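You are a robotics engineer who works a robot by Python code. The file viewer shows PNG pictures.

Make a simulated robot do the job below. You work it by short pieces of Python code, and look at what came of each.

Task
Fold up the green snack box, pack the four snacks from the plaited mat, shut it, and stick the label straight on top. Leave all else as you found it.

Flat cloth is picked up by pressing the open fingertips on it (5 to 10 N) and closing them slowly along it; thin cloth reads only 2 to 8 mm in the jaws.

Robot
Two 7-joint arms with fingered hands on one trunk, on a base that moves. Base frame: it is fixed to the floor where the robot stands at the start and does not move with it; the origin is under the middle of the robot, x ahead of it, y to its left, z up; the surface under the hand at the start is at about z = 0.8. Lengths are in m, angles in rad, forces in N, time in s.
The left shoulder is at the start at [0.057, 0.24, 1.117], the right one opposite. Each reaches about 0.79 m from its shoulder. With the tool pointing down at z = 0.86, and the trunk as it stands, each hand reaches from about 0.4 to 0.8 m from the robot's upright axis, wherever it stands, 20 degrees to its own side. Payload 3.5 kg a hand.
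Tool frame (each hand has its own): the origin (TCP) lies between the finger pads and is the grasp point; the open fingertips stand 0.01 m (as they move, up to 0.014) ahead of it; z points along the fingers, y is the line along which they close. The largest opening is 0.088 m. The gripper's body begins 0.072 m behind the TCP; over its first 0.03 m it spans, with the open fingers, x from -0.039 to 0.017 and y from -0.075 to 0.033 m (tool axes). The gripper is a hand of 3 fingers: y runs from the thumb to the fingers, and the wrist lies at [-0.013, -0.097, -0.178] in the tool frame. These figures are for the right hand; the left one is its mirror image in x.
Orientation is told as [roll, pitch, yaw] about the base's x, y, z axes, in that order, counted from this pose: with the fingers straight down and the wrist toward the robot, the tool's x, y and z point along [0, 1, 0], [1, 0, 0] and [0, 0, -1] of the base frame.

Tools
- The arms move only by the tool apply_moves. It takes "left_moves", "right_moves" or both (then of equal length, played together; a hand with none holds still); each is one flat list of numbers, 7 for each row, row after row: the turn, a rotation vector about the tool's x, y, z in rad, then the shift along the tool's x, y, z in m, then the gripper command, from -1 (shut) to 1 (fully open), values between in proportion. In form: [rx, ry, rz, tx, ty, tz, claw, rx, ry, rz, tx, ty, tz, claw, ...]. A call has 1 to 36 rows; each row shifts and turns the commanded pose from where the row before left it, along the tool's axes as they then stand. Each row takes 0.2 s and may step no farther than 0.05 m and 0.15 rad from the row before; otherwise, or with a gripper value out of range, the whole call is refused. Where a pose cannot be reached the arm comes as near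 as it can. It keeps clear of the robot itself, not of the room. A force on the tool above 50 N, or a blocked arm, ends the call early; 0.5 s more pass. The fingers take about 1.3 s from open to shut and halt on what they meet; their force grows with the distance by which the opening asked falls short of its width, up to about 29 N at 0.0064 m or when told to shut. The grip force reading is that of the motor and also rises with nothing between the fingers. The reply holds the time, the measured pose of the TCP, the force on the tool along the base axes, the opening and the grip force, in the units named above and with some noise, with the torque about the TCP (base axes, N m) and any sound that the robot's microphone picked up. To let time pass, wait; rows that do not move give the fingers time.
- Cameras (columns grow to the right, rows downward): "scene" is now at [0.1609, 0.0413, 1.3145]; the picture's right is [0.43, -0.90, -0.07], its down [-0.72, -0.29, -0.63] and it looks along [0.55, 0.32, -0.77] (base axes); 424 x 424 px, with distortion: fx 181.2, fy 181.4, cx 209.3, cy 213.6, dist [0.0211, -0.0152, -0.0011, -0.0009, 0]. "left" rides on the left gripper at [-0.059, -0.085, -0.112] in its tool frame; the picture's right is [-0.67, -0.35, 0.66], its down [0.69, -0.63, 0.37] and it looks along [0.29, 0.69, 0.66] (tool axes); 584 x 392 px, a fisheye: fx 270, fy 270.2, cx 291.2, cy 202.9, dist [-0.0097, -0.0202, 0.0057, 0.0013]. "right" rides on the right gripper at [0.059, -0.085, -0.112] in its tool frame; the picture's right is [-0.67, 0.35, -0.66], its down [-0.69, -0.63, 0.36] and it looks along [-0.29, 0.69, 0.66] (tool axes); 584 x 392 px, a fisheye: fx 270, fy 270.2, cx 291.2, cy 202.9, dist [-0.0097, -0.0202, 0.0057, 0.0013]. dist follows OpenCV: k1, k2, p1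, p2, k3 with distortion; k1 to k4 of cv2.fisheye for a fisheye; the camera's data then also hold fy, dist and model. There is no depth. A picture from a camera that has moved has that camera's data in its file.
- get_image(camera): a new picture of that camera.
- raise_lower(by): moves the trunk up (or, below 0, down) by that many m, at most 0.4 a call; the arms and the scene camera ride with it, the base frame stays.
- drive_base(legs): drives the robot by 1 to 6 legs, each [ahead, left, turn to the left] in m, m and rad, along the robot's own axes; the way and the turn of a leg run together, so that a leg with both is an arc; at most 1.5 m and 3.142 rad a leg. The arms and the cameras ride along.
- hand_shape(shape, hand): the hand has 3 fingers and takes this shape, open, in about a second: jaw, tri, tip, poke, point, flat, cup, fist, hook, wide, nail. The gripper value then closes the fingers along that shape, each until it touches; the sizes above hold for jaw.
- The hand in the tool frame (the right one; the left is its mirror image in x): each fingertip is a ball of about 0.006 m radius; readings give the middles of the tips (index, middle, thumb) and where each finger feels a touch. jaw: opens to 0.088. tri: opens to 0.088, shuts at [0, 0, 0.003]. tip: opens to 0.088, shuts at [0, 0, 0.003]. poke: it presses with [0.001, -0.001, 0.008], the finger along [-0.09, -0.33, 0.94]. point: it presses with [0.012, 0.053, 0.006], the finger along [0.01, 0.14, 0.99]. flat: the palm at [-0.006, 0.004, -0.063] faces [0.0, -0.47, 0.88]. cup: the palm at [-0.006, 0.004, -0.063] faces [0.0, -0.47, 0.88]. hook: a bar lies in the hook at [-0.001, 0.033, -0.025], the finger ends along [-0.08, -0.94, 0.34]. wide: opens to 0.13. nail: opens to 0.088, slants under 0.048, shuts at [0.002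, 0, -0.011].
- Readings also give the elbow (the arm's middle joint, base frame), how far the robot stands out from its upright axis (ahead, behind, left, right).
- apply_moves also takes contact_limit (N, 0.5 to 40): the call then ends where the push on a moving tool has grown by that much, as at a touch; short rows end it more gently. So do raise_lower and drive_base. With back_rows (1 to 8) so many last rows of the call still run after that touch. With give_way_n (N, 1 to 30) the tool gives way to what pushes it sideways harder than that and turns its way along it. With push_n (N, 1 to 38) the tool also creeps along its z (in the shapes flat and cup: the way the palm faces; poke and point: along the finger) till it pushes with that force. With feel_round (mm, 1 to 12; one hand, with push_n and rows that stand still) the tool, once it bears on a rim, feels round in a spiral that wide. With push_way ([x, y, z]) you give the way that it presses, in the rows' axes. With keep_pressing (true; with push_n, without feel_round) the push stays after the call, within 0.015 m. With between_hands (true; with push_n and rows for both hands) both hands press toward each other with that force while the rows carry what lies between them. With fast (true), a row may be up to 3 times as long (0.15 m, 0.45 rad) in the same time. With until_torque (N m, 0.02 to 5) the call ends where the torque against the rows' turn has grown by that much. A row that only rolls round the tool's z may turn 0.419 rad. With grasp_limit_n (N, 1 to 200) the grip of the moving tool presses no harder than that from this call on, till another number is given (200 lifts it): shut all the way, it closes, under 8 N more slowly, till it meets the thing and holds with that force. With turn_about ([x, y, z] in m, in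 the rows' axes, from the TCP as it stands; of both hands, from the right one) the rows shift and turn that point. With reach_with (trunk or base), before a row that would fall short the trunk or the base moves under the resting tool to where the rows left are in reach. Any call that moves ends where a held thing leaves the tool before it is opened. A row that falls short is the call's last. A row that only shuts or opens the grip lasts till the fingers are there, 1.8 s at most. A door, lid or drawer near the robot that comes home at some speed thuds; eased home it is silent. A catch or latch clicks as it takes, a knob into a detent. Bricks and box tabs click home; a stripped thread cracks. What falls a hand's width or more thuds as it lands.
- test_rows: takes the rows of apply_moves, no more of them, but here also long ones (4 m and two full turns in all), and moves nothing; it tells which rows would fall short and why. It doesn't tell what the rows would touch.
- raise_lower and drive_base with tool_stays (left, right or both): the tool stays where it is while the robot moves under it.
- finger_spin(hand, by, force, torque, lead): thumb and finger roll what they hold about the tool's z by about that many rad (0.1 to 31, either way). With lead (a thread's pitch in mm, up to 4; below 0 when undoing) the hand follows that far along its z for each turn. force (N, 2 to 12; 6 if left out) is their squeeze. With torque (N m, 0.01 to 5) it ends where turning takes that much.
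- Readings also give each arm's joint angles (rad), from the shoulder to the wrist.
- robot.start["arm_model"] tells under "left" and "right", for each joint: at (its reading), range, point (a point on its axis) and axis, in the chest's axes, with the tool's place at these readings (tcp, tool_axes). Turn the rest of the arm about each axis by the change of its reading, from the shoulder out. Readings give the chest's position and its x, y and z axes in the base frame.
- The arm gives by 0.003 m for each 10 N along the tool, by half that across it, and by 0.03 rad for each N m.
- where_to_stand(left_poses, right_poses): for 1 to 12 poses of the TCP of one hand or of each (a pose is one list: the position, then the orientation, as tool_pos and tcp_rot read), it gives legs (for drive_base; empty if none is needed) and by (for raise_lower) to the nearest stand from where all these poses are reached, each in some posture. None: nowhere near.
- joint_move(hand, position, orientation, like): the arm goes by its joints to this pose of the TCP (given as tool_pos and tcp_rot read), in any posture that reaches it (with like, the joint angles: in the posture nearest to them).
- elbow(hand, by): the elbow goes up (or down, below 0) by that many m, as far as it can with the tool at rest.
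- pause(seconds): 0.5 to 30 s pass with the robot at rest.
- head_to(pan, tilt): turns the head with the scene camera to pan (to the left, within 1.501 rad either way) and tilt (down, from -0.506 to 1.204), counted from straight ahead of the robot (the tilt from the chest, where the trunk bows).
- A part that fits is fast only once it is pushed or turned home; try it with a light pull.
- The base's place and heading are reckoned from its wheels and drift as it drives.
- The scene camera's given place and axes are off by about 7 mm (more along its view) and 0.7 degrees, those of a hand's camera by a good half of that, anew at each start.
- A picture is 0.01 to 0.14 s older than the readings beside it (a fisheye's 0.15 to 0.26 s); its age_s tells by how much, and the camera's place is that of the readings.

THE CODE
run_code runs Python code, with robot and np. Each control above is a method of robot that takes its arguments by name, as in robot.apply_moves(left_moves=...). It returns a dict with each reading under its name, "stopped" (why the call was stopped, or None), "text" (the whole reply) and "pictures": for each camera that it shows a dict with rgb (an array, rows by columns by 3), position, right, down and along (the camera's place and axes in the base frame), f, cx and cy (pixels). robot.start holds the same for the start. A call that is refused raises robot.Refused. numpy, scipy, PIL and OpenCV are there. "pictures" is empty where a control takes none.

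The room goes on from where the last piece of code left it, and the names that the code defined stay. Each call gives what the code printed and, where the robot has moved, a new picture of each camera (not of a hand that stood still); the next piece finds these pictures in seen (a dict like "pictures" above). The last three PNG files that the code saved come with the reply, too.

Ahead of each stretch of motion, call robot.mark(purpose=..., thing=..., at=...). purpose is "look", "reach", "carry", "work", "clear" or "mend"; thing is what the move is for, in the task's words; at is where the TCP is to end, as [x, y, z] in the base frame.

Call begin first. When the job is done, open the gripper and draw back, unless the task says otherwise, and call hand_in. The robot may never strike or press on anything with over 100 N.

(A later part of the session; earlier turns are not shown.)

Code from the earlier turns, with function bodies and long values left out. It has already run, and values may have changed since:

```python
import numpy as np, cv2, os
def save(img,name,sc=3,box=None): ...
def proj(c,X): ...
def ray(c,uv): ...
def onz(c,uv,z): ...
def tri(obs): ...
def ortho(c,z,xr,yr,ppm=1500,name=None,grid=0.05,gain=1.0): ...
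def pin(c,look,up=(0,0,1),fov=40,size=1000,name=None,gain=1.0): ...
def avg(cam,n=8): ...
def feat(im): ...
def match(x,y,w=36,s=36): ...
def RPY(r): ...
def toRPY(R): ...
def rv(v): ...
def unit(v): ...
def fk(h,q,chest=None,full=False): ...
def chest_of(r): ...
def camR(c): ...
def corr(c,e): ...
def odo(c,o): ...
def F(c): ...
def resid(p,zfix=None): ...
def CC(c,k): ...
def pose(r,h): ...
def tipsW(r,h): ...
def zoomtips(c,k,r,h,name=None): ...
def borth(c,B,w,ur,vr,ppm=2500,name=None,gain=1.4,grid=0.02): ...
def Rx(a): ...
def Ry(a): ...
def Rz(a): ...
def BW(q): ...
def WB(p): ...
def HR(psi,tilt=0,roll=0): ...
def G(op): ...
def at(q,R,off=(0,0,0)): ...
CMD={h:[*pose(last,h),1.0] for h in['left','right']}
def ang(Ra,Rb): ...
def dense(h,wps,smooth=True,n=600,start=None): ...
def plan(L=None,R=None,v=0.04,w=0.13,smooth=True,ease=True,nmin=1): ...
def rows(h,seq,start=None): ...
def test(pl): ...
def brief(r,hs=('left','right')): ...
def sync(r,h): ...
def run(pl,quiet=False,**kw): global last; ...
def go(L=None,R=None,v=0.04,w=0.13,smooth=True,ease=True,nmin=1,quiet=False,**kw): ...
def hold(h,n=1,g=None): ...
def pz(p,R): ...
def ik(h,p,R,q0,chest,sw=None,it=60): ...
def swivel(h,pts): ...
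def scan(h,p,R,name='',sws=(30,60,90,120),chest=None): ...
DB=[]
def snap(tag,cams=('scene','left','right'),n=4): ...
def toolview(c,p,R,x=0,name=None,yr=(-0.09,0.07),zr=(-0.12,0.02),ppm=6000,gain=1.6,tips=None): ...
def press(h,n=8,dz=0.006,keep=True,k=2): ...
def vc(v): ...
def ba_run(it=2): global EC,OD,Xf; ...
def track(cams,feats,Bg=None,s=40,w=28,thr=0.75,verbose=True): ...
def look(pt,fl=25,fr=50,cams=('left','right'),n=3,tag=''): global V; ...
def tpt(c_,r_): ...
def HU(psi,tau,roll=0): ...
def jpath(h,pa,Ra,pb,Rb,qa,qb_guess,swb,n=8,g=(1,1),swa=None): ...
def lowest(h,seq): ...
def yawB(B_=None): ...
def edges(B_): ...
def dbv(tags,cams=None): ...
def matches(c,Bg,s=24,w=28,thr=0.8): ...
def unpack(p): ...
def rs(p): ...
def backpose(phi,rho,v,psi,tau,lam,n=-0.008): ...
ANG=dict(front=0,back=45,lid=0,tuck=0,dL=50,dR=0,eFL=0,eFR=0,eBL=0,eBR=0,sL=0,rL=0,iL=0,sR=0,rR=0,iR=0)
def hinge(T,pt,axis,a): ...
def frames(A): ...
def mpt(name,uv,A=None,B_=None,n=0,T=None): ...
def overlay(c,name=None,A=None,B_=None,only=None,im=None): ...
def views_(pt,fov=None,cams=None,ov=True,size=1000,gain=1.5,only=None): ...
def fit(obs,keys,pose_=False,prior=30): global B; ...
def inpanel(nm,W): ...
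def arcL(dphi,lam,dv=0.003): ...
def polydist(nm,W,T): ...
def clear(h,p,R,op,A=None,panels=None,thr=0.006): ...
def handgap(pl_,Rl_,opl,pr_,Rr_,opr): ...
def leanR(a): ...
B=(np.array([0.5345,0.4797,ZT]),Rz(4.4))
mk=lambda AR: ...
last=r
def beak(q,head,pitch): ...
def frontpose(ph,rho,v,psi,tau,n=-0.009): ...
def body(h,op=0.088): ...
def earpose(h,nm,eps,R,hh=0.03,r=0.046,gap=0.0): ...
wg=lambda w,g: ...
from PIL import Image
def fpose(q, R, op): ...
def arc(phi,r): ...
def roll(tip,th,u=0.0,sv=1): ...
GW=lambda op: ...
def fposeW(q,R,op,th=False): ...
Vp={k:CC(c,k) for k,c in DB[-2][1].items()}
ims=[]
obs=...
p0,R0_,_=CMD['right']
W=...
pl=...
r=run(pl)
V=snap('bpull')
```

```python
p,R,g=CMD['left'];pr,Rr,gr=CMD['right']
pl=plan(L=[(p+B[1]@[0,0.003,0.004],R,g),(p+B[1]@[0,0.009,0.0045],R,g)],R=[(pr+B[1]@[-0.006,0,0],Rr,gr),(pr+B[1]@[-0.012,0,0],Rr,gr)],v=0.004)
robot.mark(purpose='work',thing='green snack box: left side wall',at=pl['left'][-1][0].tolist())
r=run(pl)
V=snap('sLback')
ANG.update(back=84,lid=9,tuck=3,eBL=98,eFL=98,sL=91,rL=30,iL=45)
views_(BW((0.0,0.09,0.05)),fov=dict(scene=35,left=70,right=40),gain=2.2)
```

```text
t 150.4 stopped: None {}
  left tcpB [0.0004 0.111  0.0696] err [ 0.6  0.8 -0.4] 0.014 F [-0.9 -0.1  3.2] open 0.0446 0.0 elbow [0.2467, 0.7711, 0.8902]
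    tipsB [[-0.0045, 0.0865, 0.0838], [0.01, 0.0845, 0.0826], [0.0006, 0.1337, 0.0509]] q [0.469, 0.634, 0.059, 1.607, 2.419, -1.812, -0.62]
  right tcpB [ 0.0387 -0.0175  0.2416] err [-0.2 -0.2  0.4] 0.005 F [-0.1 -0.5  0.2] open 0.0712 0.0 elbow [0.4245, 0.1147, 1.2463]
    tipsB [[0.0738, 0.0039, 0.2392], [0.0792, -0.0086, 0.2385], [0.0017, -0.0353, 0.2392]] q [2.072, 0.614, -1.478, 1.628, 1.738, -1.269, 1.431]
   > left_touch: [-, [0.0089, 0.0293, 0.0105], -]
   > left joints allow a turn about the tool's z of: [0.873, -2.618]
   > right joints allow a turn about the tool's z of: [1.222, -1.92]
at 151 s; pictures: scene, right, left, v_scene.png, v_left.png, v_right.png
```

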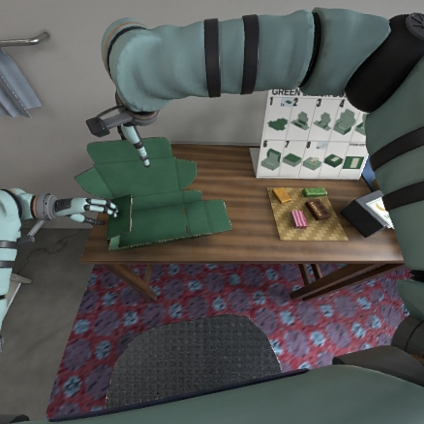

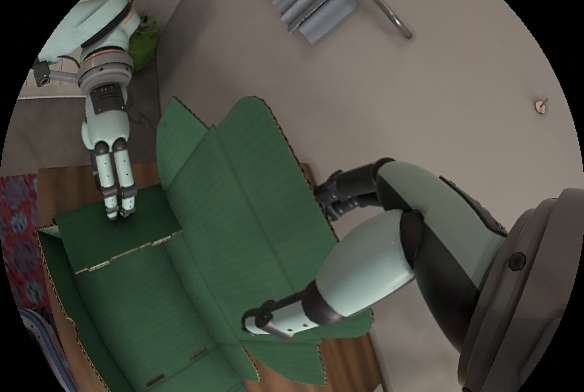

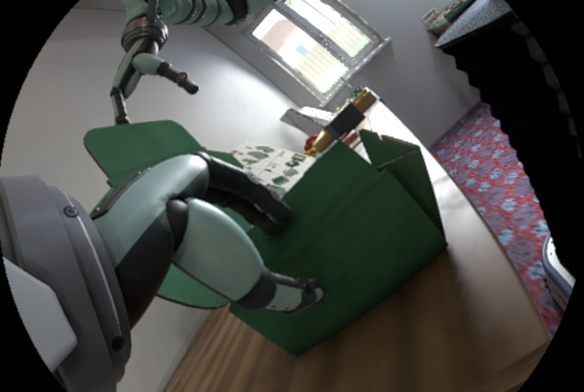

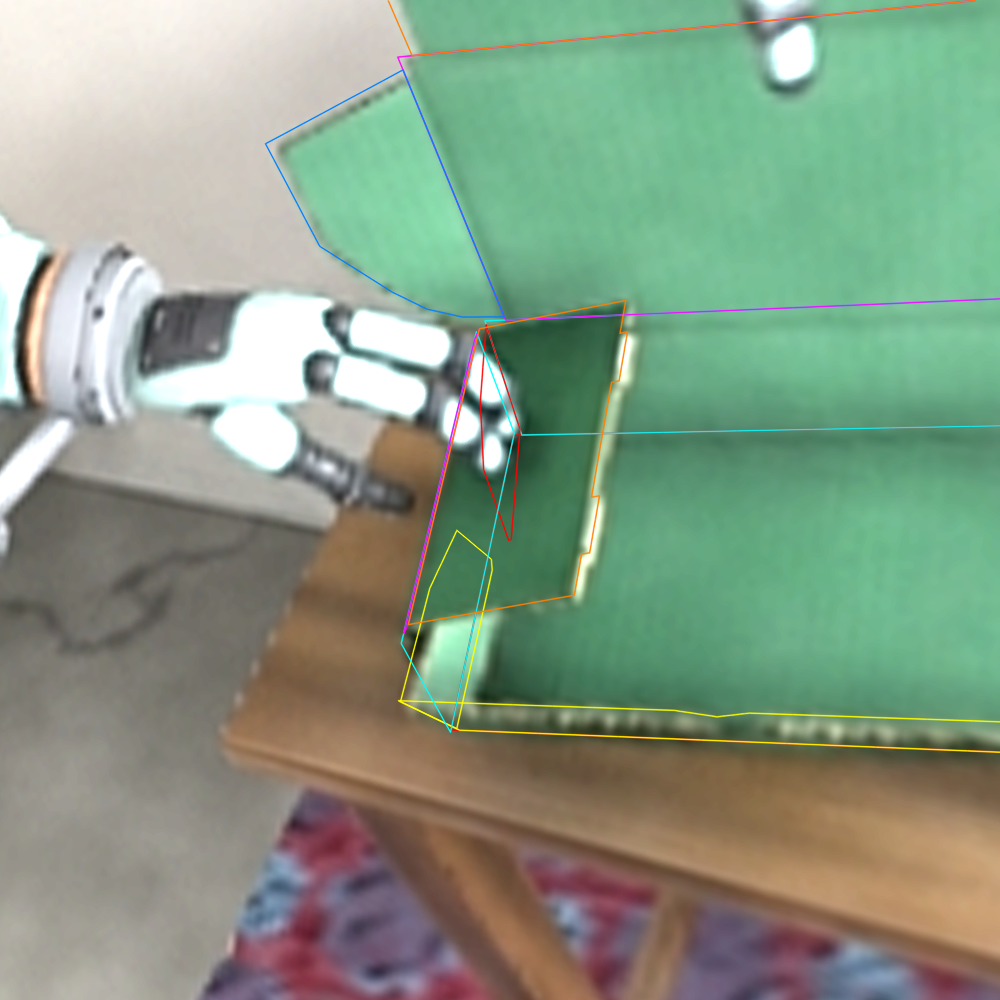

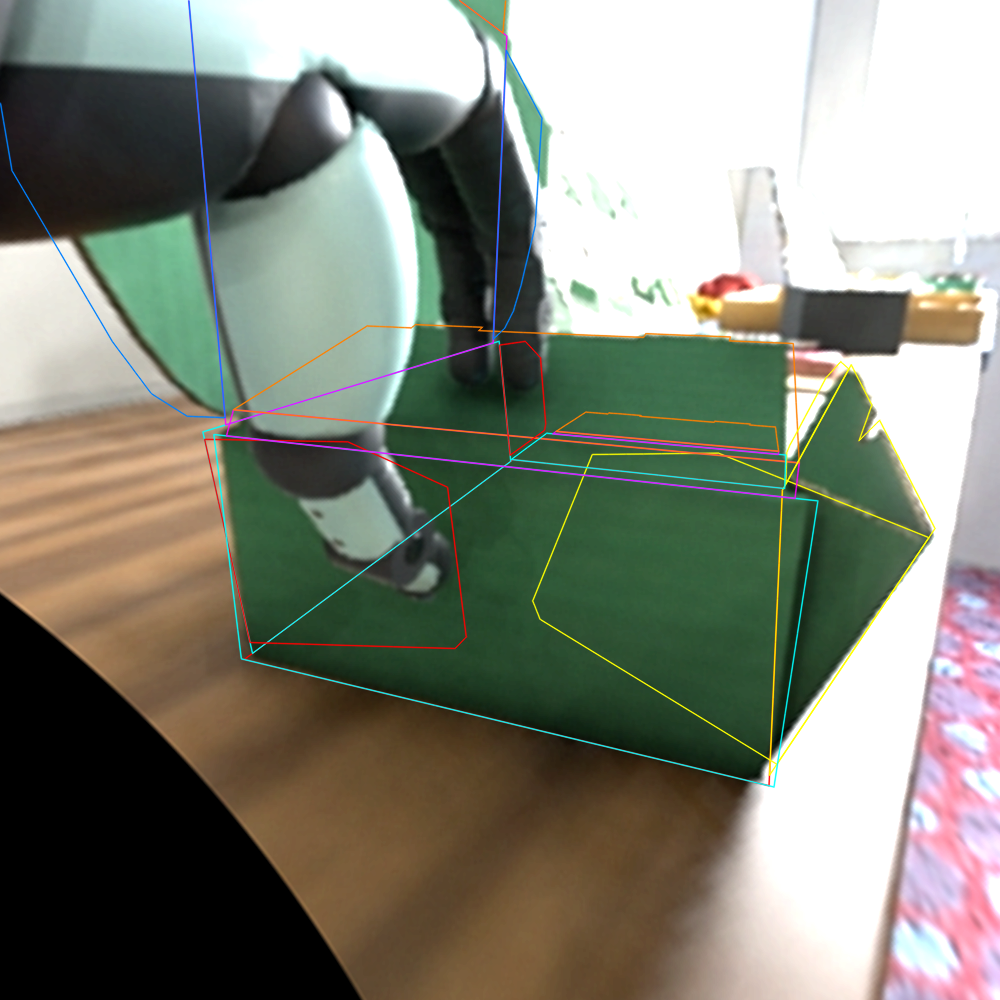

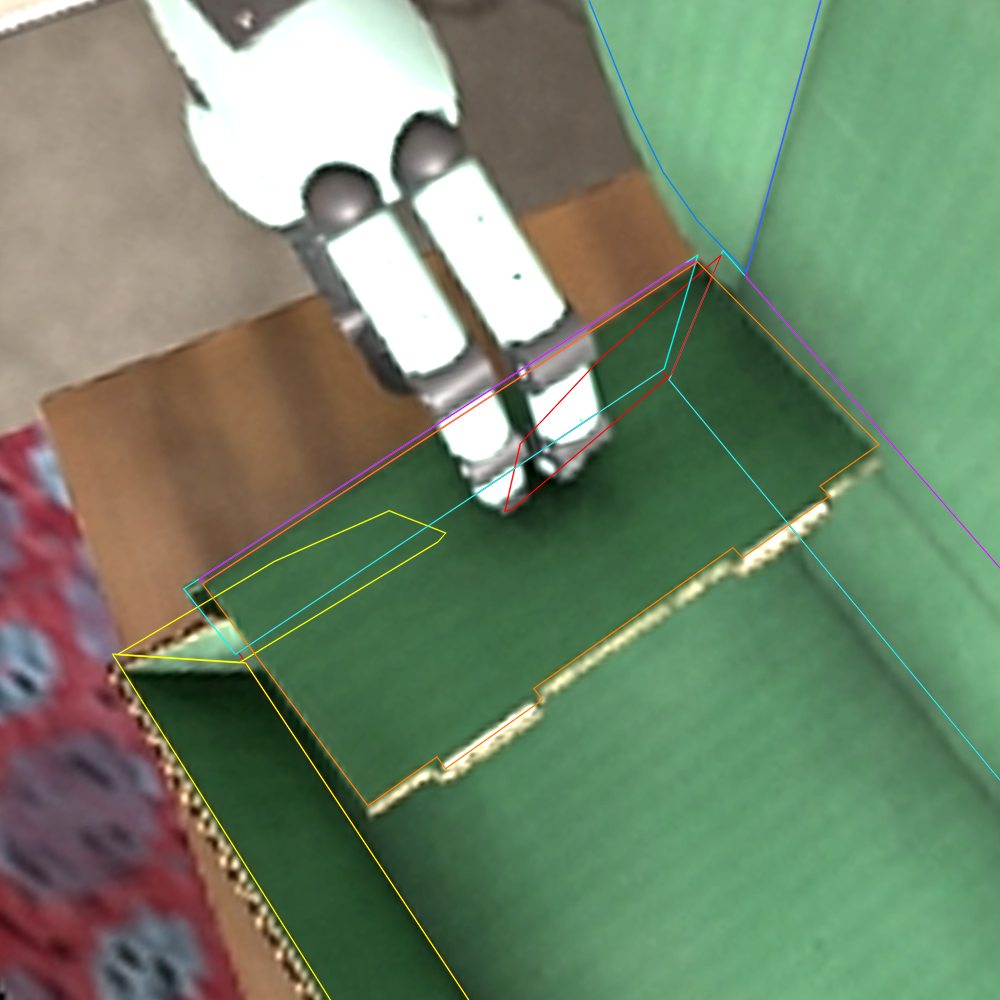

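```python
obs=[('left','sL',(-0.071,0.175),(806,493)),('left','base',(-0.071,0.11),(759,777)),('left','base',(0.071,0.11),(243,657)),('left','sL',(0.071,0.175),(222,437)),('left','iL',(-0.064,0.2455),(785,343)),('left','front',(-0.135,0.1065),(920,537)),
('right','iL',(-0.064,0.2455),(372,815)),('right','iL',(0.064,0.2455),(883,462)),('right','sL',(-0.071,0.175),(188,595)),('right','sL',(0.071,0.175),(697,262)),('right','front',(-0.135,0.1065),(116,668)),('right','back',(0.135,0.098),(738,288)),
('scene','iL',(-0.064,0.2455),(580,600)),('scene','iL',(0.064,0.2455),(633,303)),('right','eFL',(-0.132,0.124),(200,633))]
fit(obs,['sL','rL','iL','back','front','eFL'],pose_=True,prior=15)
views_(BW((0.0,0.09,0.05)),fov=dict(scene=35,left=70,right=40),gain=2.2,cams=['left','right'])
print(WB(tipsW(last,'left')))
```

```text
{'sL': np.float64(91.0), 'rL': np.float64(28.8), 'iL': np.float64(47.8), 'back': np.float64(87.7), 'front': np.float64(71.0), 'eFL': np.float64(108.8)} [0.5386 0.4655 0.802 ] 4.66 res mm [1.8 3.  1.  1.8 2.2 3.4 0.9 1.7 0.6 2.1 2.2 0.5 1.3 0.4 0.8]
[[-0.005   0.0886  0.0838]
 [ 0.0095  0.0866  0.0826]
 [-0.0001  0.1358  0.0509]]
at 151 s; pictures: v_left.png, v_right.png
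```

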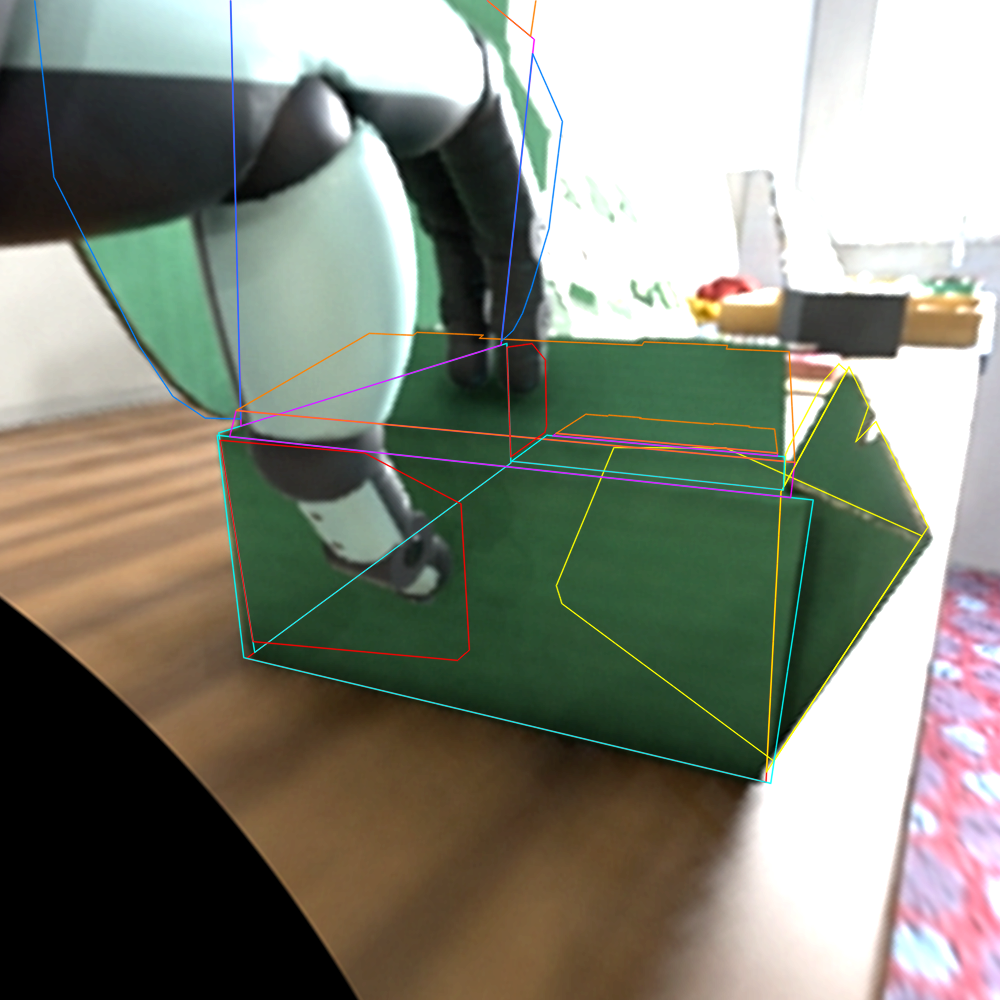

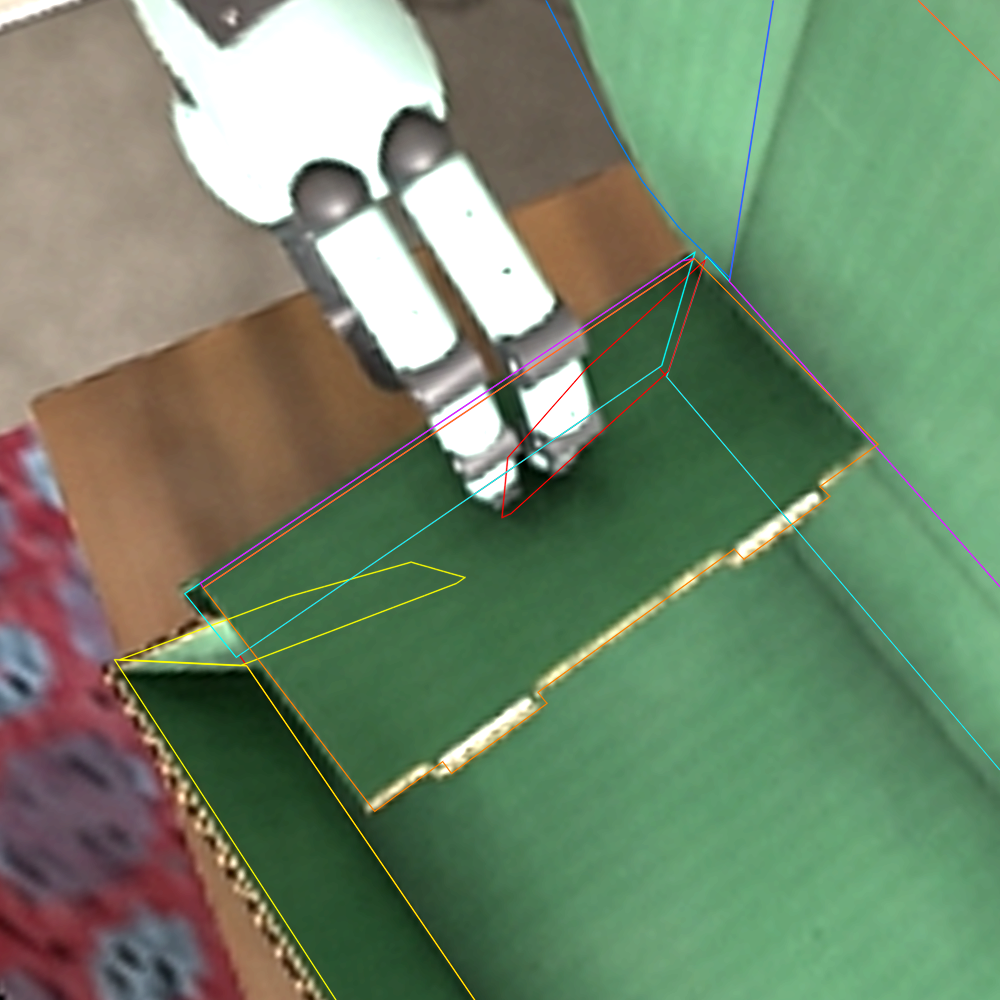

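```python
ANG.update(lid=6,tuck=3)
p,R,g=CMD['left']
pl=plan(L=[(p+B[1]@[0,-0.002,-0.004],R,g),(p+B[1]@[0,-0.009,-0.0065],R,g)],v=0.005,ease=False)
robot.mark(purpose='work',thing='green snack box: left side wall',at=pl['left'][-1][0].tolist())
r=run(pl)
W=[fposeW((0.100,0,0.241),HR(25,2),0.07),fposeW((0.120,0,0.252),HR(25,4),0.07),fposeW((0.112,0,0.280),HR(25,8),0.07),fposeW((0.05,0.0,0.275),HR(28,14),0.06),fposeW((-0.06,0.02,0.19),HR(32,28),0.03),fposeW((-0.112,0.045,0.10),HR(35,38),0.008),fposeW((-0.110,0.055,0.056),HR(35,42),0.005)]
pl=plan(R=W[:2],v=0.012)
pl2=None
c0=list(CMD['right']);CMD['right']=list(pl['right'][-2]);pl2=plan(R=W[1:],v=0.03,w=0.12);CMD['right']=c0
pl={'right':pl['right'][:-1]+pl2['right']}
A=dict(ANG,back=79,lid=4)
for p,R,g in pl['right']: print(np.round(WB(p),3),round(g,2),clear('right',p,R,(g+1)*0.065,A,['iL','front','back','lid','tuck','dR','eFR','eBR'],0.008),handgap(*pose(last,'left'),0.045,p,R,(g+1)*0.065))
r=test(pl)
```

```text
t 151.7 stopped: None {}
  left tcpB [-0.0007  0.1044  0.0669] err [0.1 1.2 3.4] 0.004 F [ 0.4  4.9 12.2] open 0.0439 0.1 elbow [0.244, 0.7669, 0.8849]
    tipsB [[-0.0055, 0.0801, 0.0813], [0.0085, 0.0825, 0.0812], [-0.0006, 0.127, 0.048]] q [0.469, 0.613, 0.056, 1.613, 2.398, -1.796, -0.628]
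   > left_touch: [-, [0.0089, 0.0247, 0.0072], -]
   > left joints allow a turn about the tool's z of: [0.873, -2.618]
[ 0.043 -0.016  0.241] 0.08 ['mDIP/tuck 3'] mPIP-idx 143
[ 0.054 -0.017  0.241] 0.08 ['idx/tuck 7', 'mid/tuck 1', 'mDIP/tuck -8'] mPIP-idx 150
[ 0.065 -0.018  0.242] 0.08 ['idx/tuck -4', 'mid/tuck -4', 'mDIP/tuck 0', 'iDIP/tuck 0'] mPIP-idx 157
[ 0.075 -0.018  0.246] 0.08 ['idx/tuck 0', 'mid/tuck 6', 'iDIP/tuck -4'] mPIP-thumb 161
[ 0.081 -0.017  0.25 ] 0.08 ['idx/tuck 5', 'iDIP/tuck 2'] mPIP-thumb 164
[ 0.082 -0.017  0.26 ] 0.08 ['idx/tuck 6'] mPIP-thumb 170
[ 0.066 -0.017  0.276] 0.04 [] mPIP-thumb 178
[ 0.039 -0.017  0.272] -0.03 [] mPIP-idx 172
[ 0.011 -0.016  0.266] -0.11 [] mPIP-idx 161
[-0.013 -0.012  0.253] -0.21 [] mPIP-idx 146
[-0.033 -0.006  0.235] -0.3 [] mPIP-idx 131
[-0.052 -0.     0.215] -0.39 [] mPIP-idx 118
[-0.069  0.006  0.194] -0.49 [] mPIP-idx 108
[-0.085  0.013  0.172] -0.59 [] mPIP-idx 104
[-0.1    0.021  0.15 ] -0.67 [] iPIP-idx 102
[-0.113  0.03   0.127] -0.76 [] iPIP-mid 101
[-0.12   0.038  0.101] -0.86 [] iPIP-mDIP 99
[-0.119  0.045  0.074] -0.9 [] idx-mDIP 93
[-0.118  0.049  0.059] -0.92 ['mid/front 7'] idx-mDIP 90
[-0.117  0.05   0.052] -0.92 ['mid/front 7'] idx-mDIP 89
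every row is in reach
right fingertips at the last pose, as now bent (base frame): [[0.439, 0.53, 0.88], [0.448, 0.519, 0.88], [0.395, 0.488, 0.825]]
at 152 s; pictures: scene, left
```

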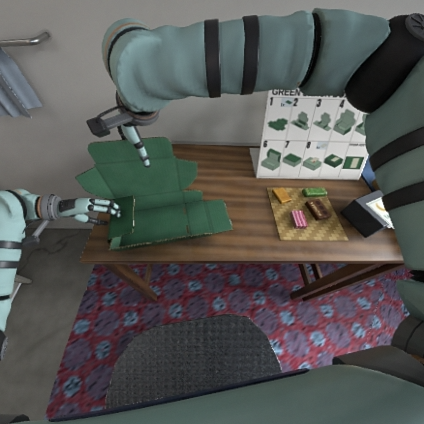

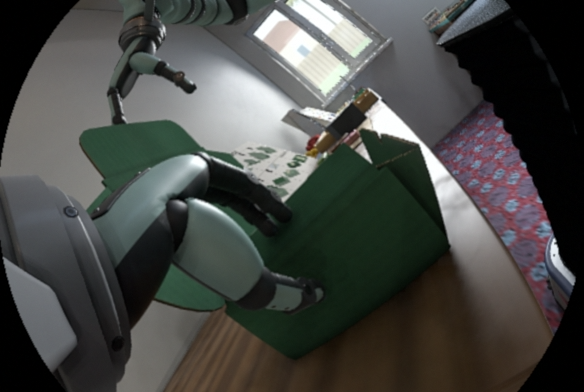

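```python
p,R,g=CMD['left'];n=len(pl['right'])
pl['left']=[(p+B[1]@np.array([0,0.002,0.001])*min(1,(i+1)/3),R,g) for i in range(n)]
robot.mark(purpose='reach',thing='green snack box: front wall',at=pl['right'][-1][0].tolist())
r=run(pl)
V=snap('prefr')
ANG.update(back=80,lid=4)
views_(BW((0.0,0.09,0.05)),fov=dict(scene=45,left=75,right=70),gain=2.2)
```

```text
t 156.2 stopped: None {}
  right tcpB [-0.1175  0.0507  0.0527] err [-0.8  0.4  0.2] 0.004 F [-0.4  0.  -1. ] open 0.0053 0.1 elbow [0.4334, 0.1689, 1.0487]
    tipsB [[-0.1124, 0.06, 0.0556], [-0.1057, 0.0487, 0.0549], [-0.1215, 0.0482, 0.0451]] q [1.545, 0.241, -1.906, 2.087, 0.265, -1.883, 2.581]
  left tcpB [-0.0009  0.1058  0.0674] err [-0.1  0.6  2.9] 0.009 F [-0.   0.8  8.6] open 0.0439 0.0 elbow [0.2452, 0.7677, 0.8874]
    tipsB [[-0.0057, 0.0815, 0.0817], [0.0085, 0.0813, 0.0822], [-0.0007, 0.1285, 0.0486]] q [0.469, 0.613, 0.051, 1.6, 2.398, -1.801, -0.635]
   > left_touch: [-, [0.0084, 0.0274, 0.0089], -]
   > left joints allow a turn about the tool's z of: [0.873, -2.618]
   > right joints allow a turn about the tool's z of: [1.222, -1.047]
at 156 s; pictures: scene, right, v_scene.png, v_left.png, v_right.png
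```

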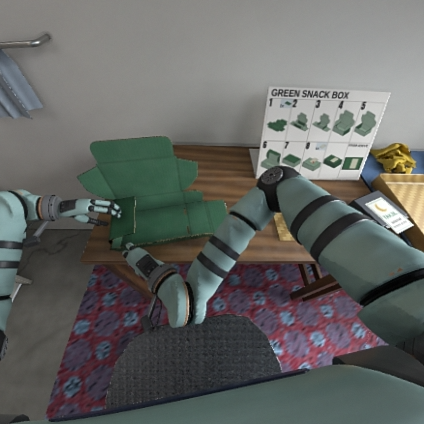

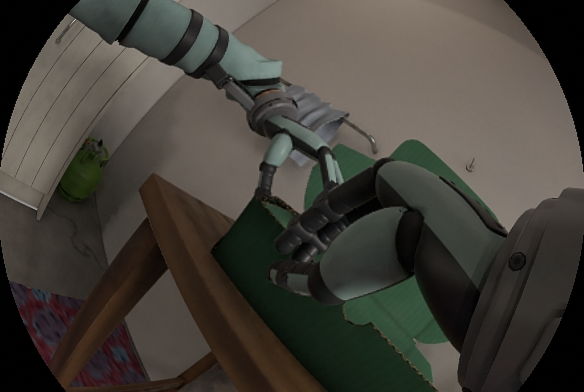

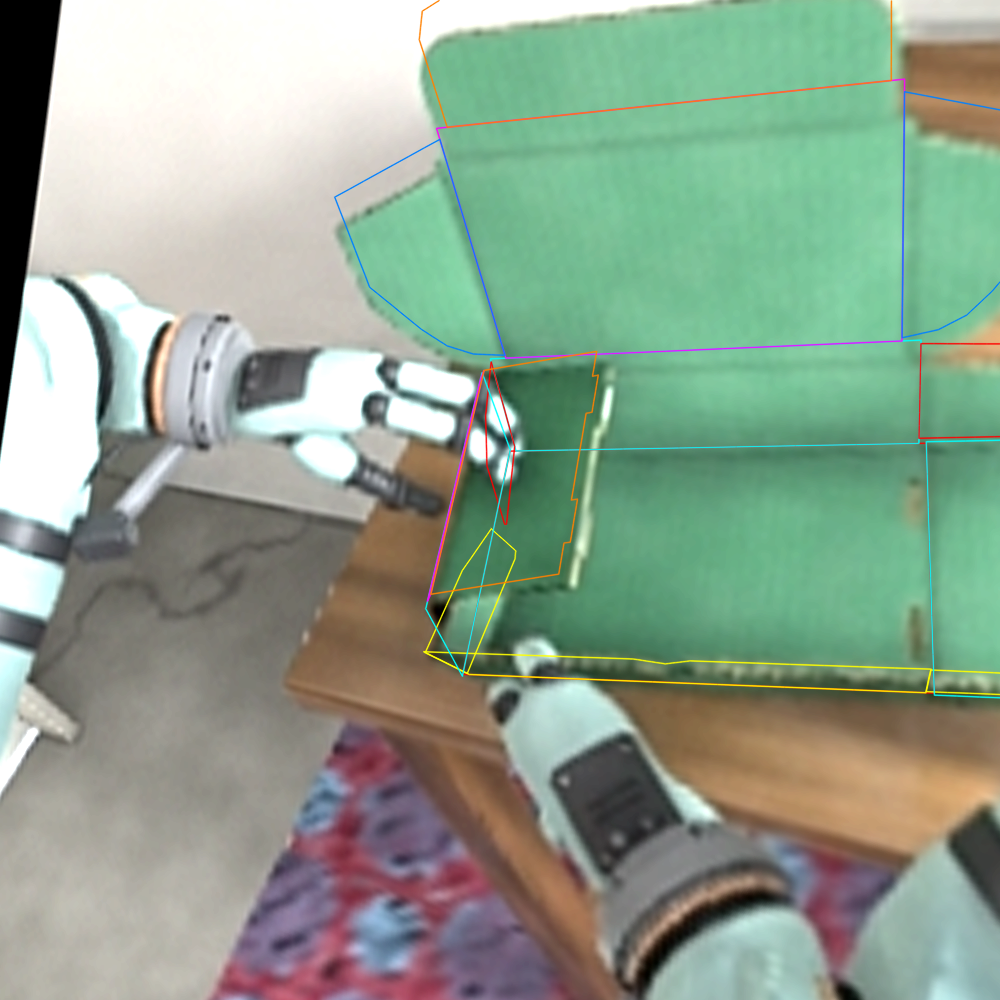

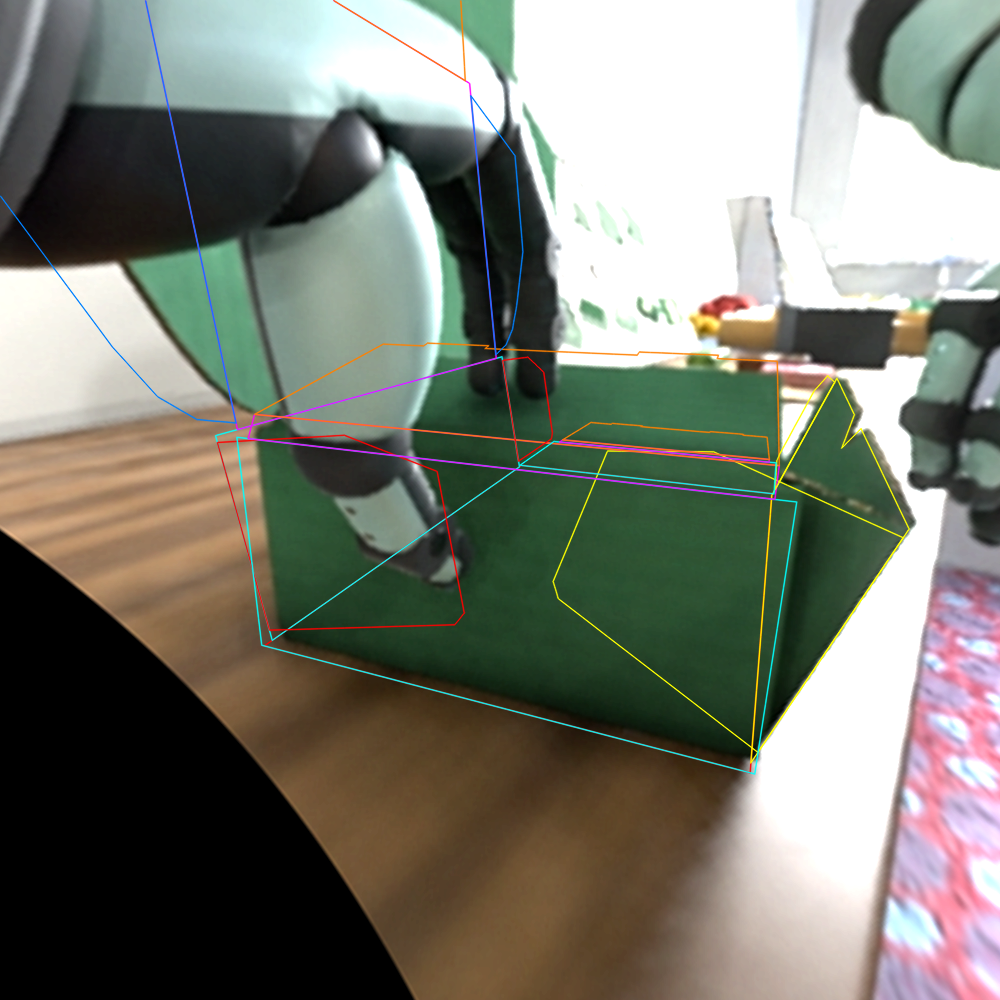

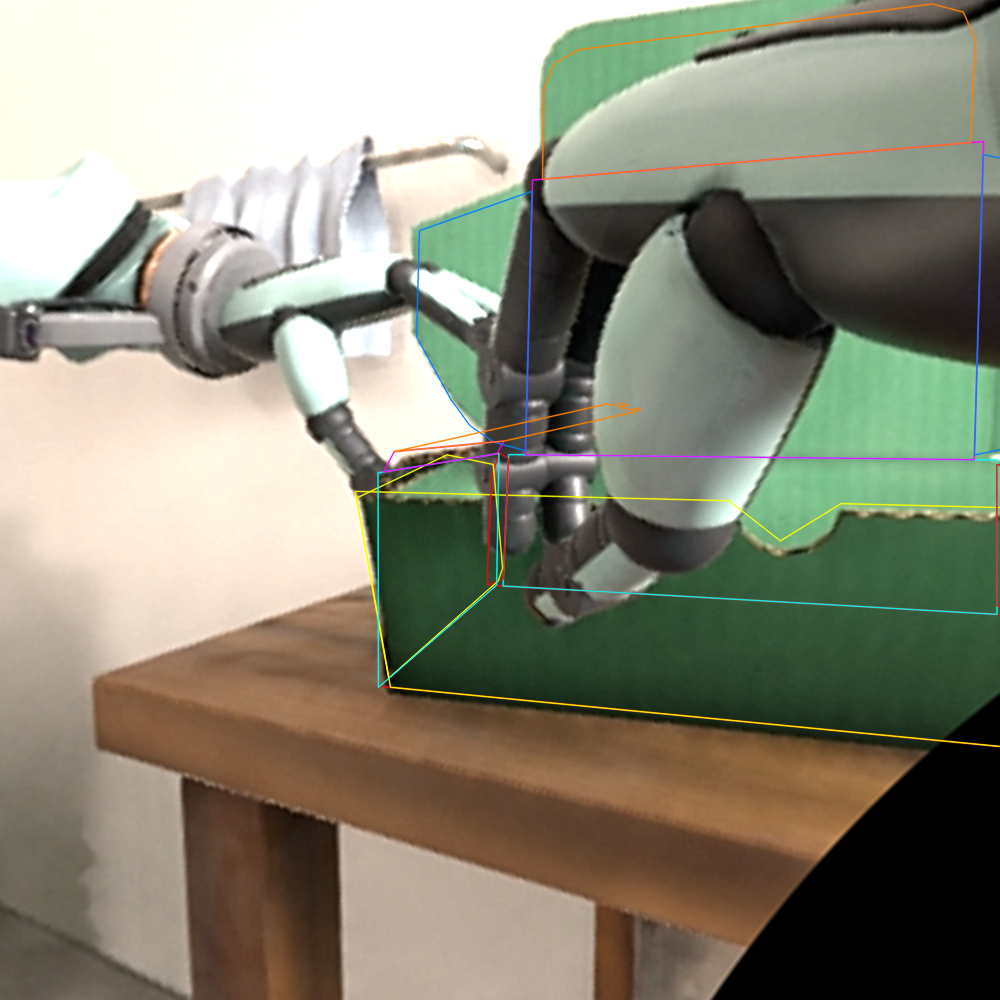

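```python
obs=[('left','base',(-0.071,0.11),(750,757)),('left','base',(0.071,0.11),(278,636)),('left','sL',(0.071,0.175),(256,432)),('left','sL',(-0.071,0.175),(801,492)),('left','iL',(-0.064,0.2455),(779,371)),('left','front',(-0.135,0.1065),(905,524)),
('right','front',(-0.135,0.1065),(368,497)),('right','base',(-0.07,0.108),(390,686)),('right','front',(-0.135,-0.012),(840,513)),
('scene','iL',(-0.064,0.2455),(574,585)),('scene','iL',(0.064,0.2455),(612,365)),('scene','lid',(0.2705,0.098),(443,162)),('scene','lid',(0.2705,-0.098),(905,118)),('scene','back',(0.135,-0.098),(903,357))]
fit(obs,['sL','rL','iL','back','front','lid'],pose_=True,prior=15)
print(WB(tipsW(last,'left')),WB(tipsW(last,'right')))
p,R,g=CMD['right'];mid=WB(tipsW(last,'right'))[1]
du=-0.0835-mid[0];print(du)
pl=plan(R=[(p+B[1]@[du*0.5,0,0.002],R,g),(p+B[1]@[du,0,0.003],R,g)],v=0.005)
robot.mark(purpose='work',thing='green snack box: front wall',at=pl['right'][-1][0].tolist())
r=run(pl);brief(r,('left',))
V=snap('frup')
ANG.update(front=86,eFL=95)
views_(BW((0.0,0.09,0.05)),fov=dict(scene=40,left=75,right=60),gain=2.2)
```

```text
{'sL': np.float64(93.8), 'rL': np.float64(26.5), 'iL': np.float64(51.8), 'back': np.float64(87.4), 'front': np.float64(71.7), 'lid': np.float64(3.3)} [0.537  0.4626 0.802 ] 3.99 res mm [3.6 2.7 0.2 0.8 1.7 0.3 2.7 0.5 3.5 0.9 2.8 5.3 4.3 3.5]
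[[-0.0049  0.0841  0.0817]
 [ 0.0093  0.0841  0.0822]
 [-0.0004  0.1312  0.0486]] [[-0.1113  0.0614  0.0556]
 [-0.1045  0.0502  0.0549]
 [-0.1203  0.0495  0.0451]]
0.020951746675797023
t 157.8 stopped: None {}
  right tcpB [-0.0954  0.0516  0.0563] err [-0.8 -0.   0.8] 0.003 F [-0.5  0.7  0. ] open 0.0058 0.1 elbow [0.438, 0.165, 1.0648]
    tipsB [[-0.0904, 0.0609, 0.0592], [-0.0831, 0.0489, 0.0607], [-0.0994, 0.049, 0.0487]] q [1.59, 0.265, -1.913, 2.054, 0.251, -1.801, 2.588]
   > left_touch: [-, [0.0115, 0.026, 0.0102], -]
   > right_touch: [-, [-0.0135, 0.0163, 0.0045], -]
   > right joints allow a turn about the tool's z of: [1.396, -1.047]
t 157.8 stopped: None {}
  left tcpB [0.     0.1068 0.0641] err [ 0.4 -1.1 -0.4] 0.014 F [-0.6 -1.6  4.3] open 0.0437 0.1 elbow [0.2456, 0.7644, 0.8866]
    tipsB [[-0.0045, 0.0823, 0.0782], [0.0106, 0.0833, 0.0777], [-0.0001, 0.1296, 0.0454]] q [0.469, 0.609, 0.047, 1.597, 2.393, -1.801, -0.637]
   > left_touch: [-, [0.0115, 0.026, 0.0102], -]
   > right_touch: [-, [-0.0135, 0.0163, 0.0045], -]
   > right joints allow a turn about the tool's z of: [1.396, -1.047]
at 158 s; pictures: scene, right, v_scene.png, v_left.png, v_right.png
```

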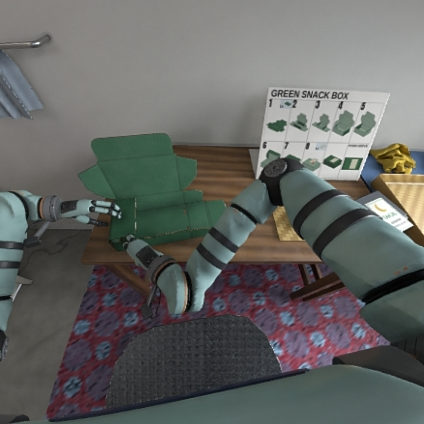

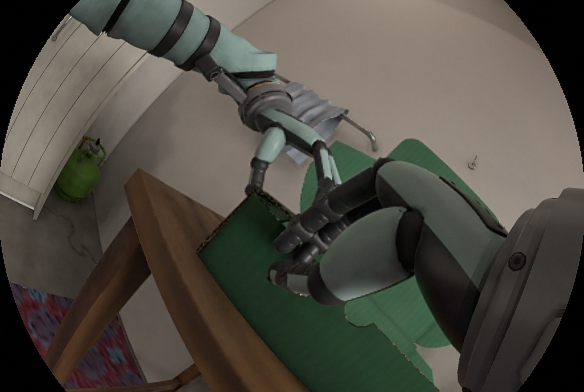

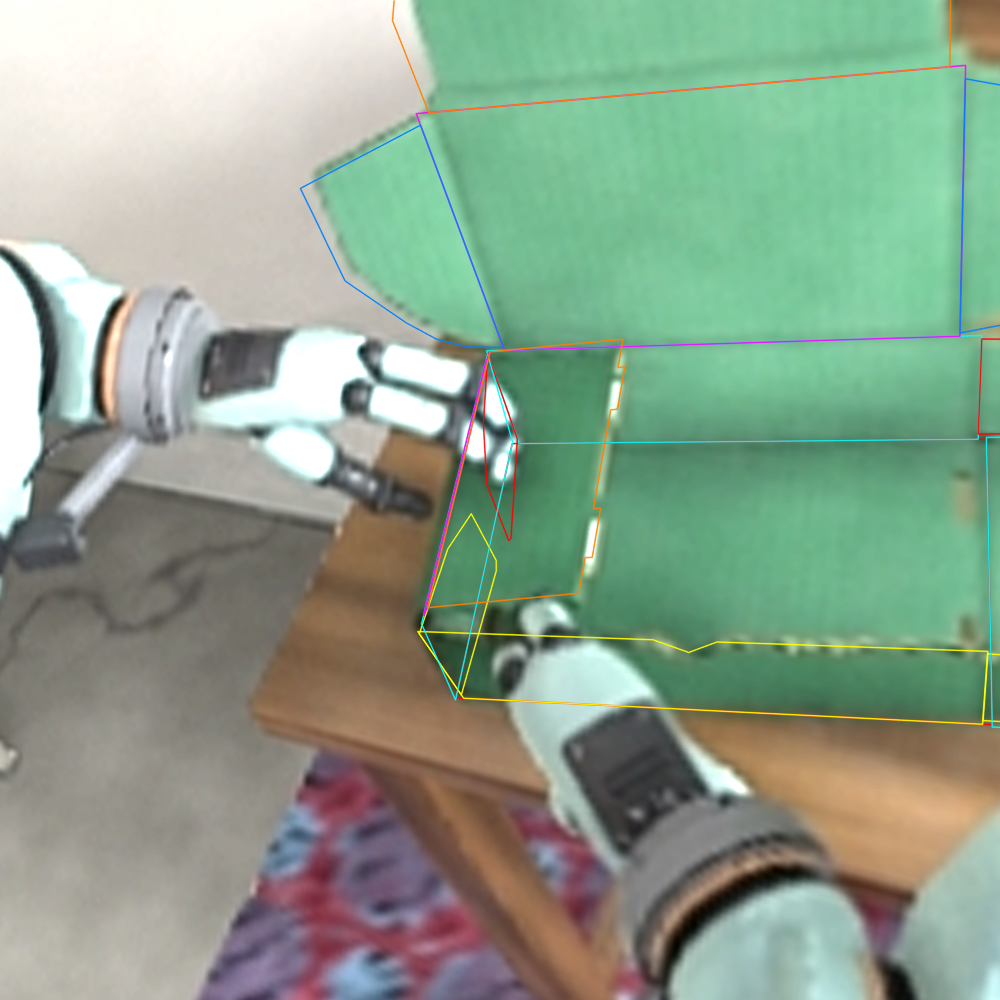

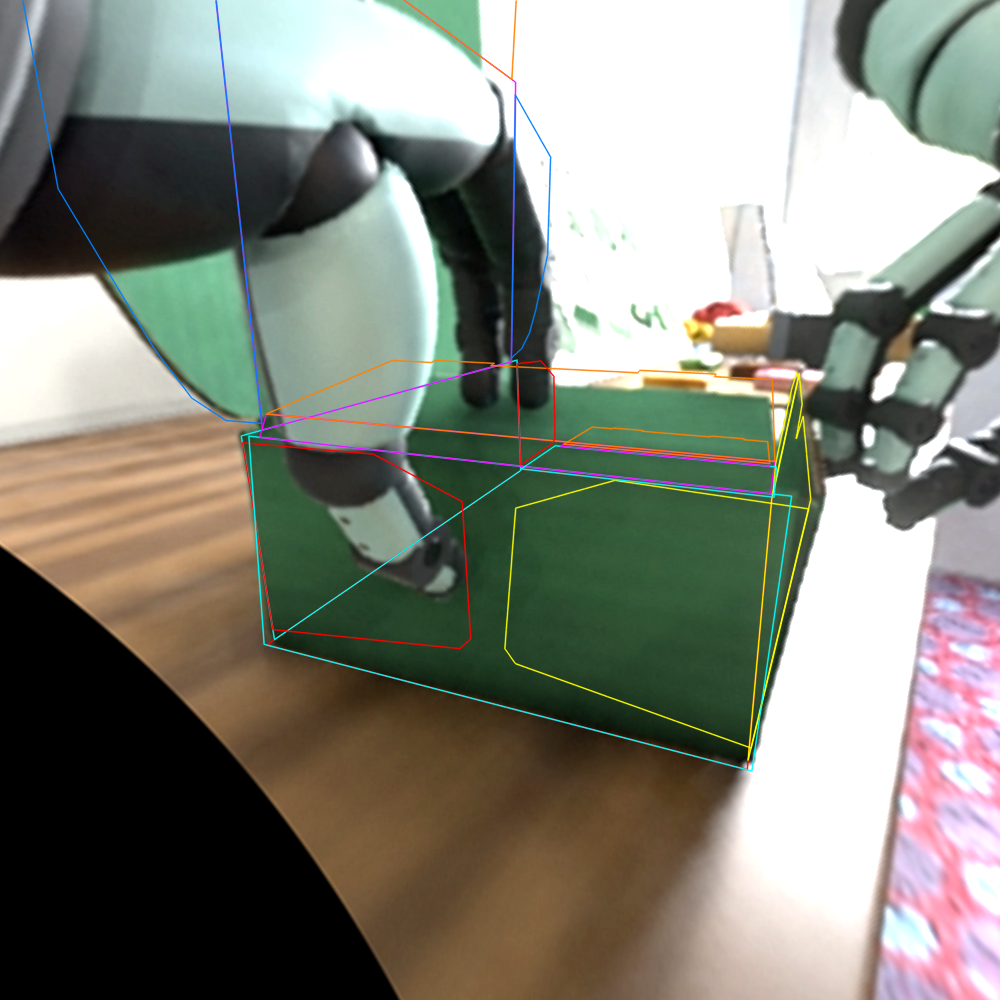

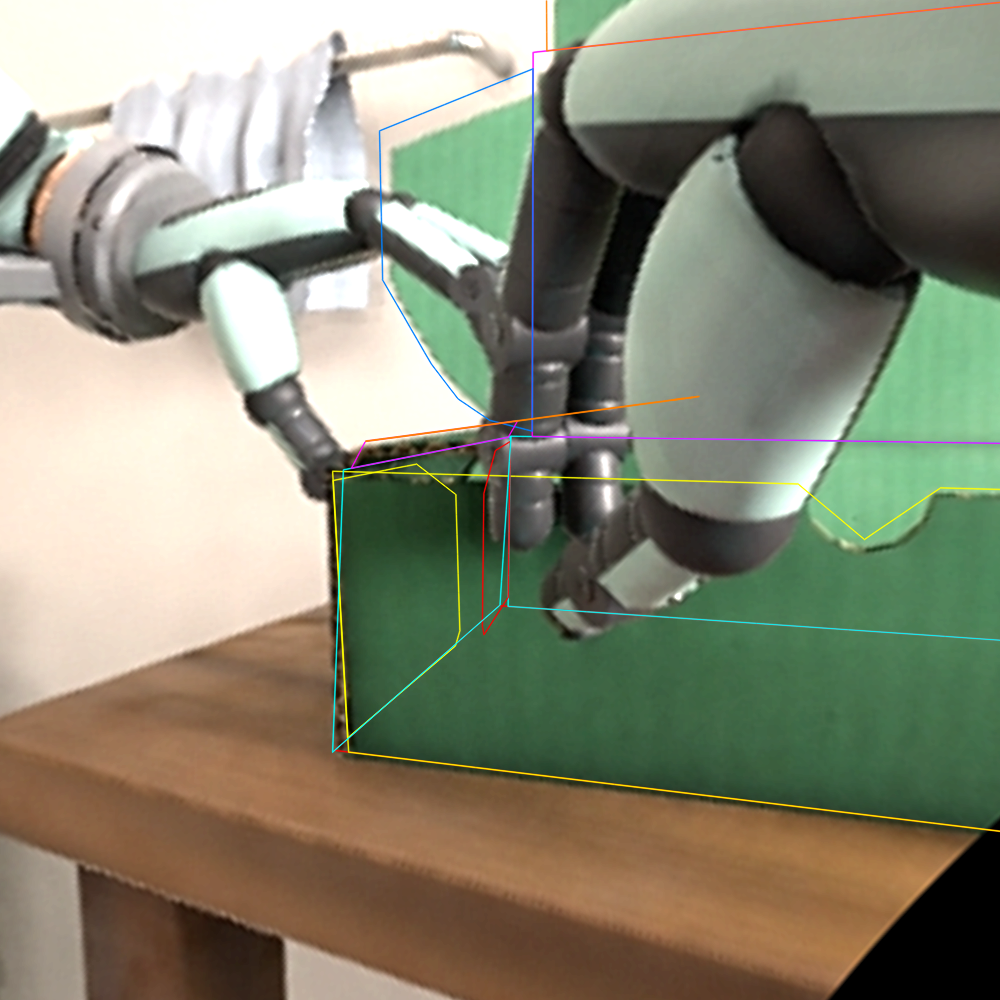

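```python
ANG.update(front=85,back=84.5,lid=3,sL=91.5)
W=[roll((0.073,0.073),(0.1195,0.040)),roll((0.070,0.056),(0.119,0.038)),roll((0.0776,0.040),(0.1185,0.034)),roll((0.088,0.031),(0.118,0.030))]
pl=plan(L=W,v=0.008,w=0.07)
for p,R,g in pl['left']:
    P_,r_=body('left',(g+1)*0.044);Wb=WB(p+P_@R.T);print(np.round(Wb[1],3),'thumb',np.round(Wb[2],3),round((g+1)*44,1),handgap(p,R,(g+1)*0.044,*pose(last,'right'),0.005))
robot.mark(purpose='work',thing='green snack box: left side wall',at=pl['left'][-1][0].tolist())
r=run(pl,contact_limit=14);brief(r,('right',))
V=snap('sL170')
ANG.update(sL=90,rL=75,iL=95,eFL=90,eBL=90)
views_(BW((0.0,0.09,0.04)),fov=dict(scene=35,left=80,right=60),gain=2.2)
```

```text
[0.009 0.081 0.077] thumb [-0.001  0.127  0.046] 44.1 idx-mDIP 69
[0.009 0.074 0.073] thumb [-0.     0.121  0.042] 44.8 idx-mDIP 67
[0.009 0.071 0.068] thumb [0.   0.12 0.04] 44.0 idx-mDIP 67
[0.009 0.07  0.064] thumb [0.   0.12 0.04] 42.7 iPIP-mDIP 66
[0.009 0.07  0.06 ] thumb [0.    0.119 0.04 ] 41.5 iPIP-mDIP 65
[0.009 0.07  0.056] thumb [0.    0.12  0.039] 40.3 iPIP-mDIP 64
[0.009 0.071 0.051] thumb [-0.     0.119  0.039] 36.9 iPIP-mDIP 63
[0.009 0.074 0.045] thumb [0.    0.119 0.037] 33.4 iPIP-mDIP 63
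[0.009 0.077 0.04 ] thumb [0.    0.119 0.036] 29.8 iProx-mDIP 64
[0.009 0.083 0.035] thumb [0.    0.118 0.034] 23.5 iMCP-mDIP 63
[0.009 0.086 0.032] thumb [0.    0.118 0.032] 19.7 iMCP-mDIP 62
[0.009 0.088 0.031] thumb [0.    0.118 0.031] 18.0 iMCP-mDIP 62
t 160.8 stopped: None {}
  left tcpB [0.0006 0.1047 0.0326] err [ 0.5  1.6 -0.4] 0.018 F [-0.5 -0.3  3.2] open 0.0229 11.9 elbow [0.2828, 0.78, 0.9259]
    tipsB [[-0.0041, 0.0894, 0.0302], [0.0109, 0.0886, 0.0302], [0.0005, 0.1176, 0.0315]] q [0.628, 0.742, -0.248, 1.761, 2.007, -1.871, -0.291]
   > left_touch: [[-0.0051, 0.0124, 0.0043], [0.0094, 0.0123, 0.0043], [-0.0003, -0.0093, 0.0002]]
   > left joints allow a turn about the tool's z of: [3.84, -2.269]
t 160.8 stopped: None {}
  right tcpB [-0.0952  0.0518  0.0561] err [-0.6  0.2  0.6] 0.003 F [-1.3  0.3  0.1] open 0.0062 0.1 elbow [0.438, 0.165, 1.0648]
    tipsB [[-0.0902, 0.0611, 0.059], [-0.0829, 0.049, 0.0605], [-0.0992, 0.0492, 0.0485]] q [1.592, 0.265, -1.909, 2.058, 0.255, -1.803, 2.585]
   > left_touch: [[-0.0051, 0.0124, 0.0043], [0.0094, 0.0123, 0.0043], [-0.0003, -0.0093, 0.0002]]
   > left joints allow a turn about the tool's z of: [3.84, -2.269]
at 161 s; pictures: scene, left, v_scene.png, v_left.png, v_right.png
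```

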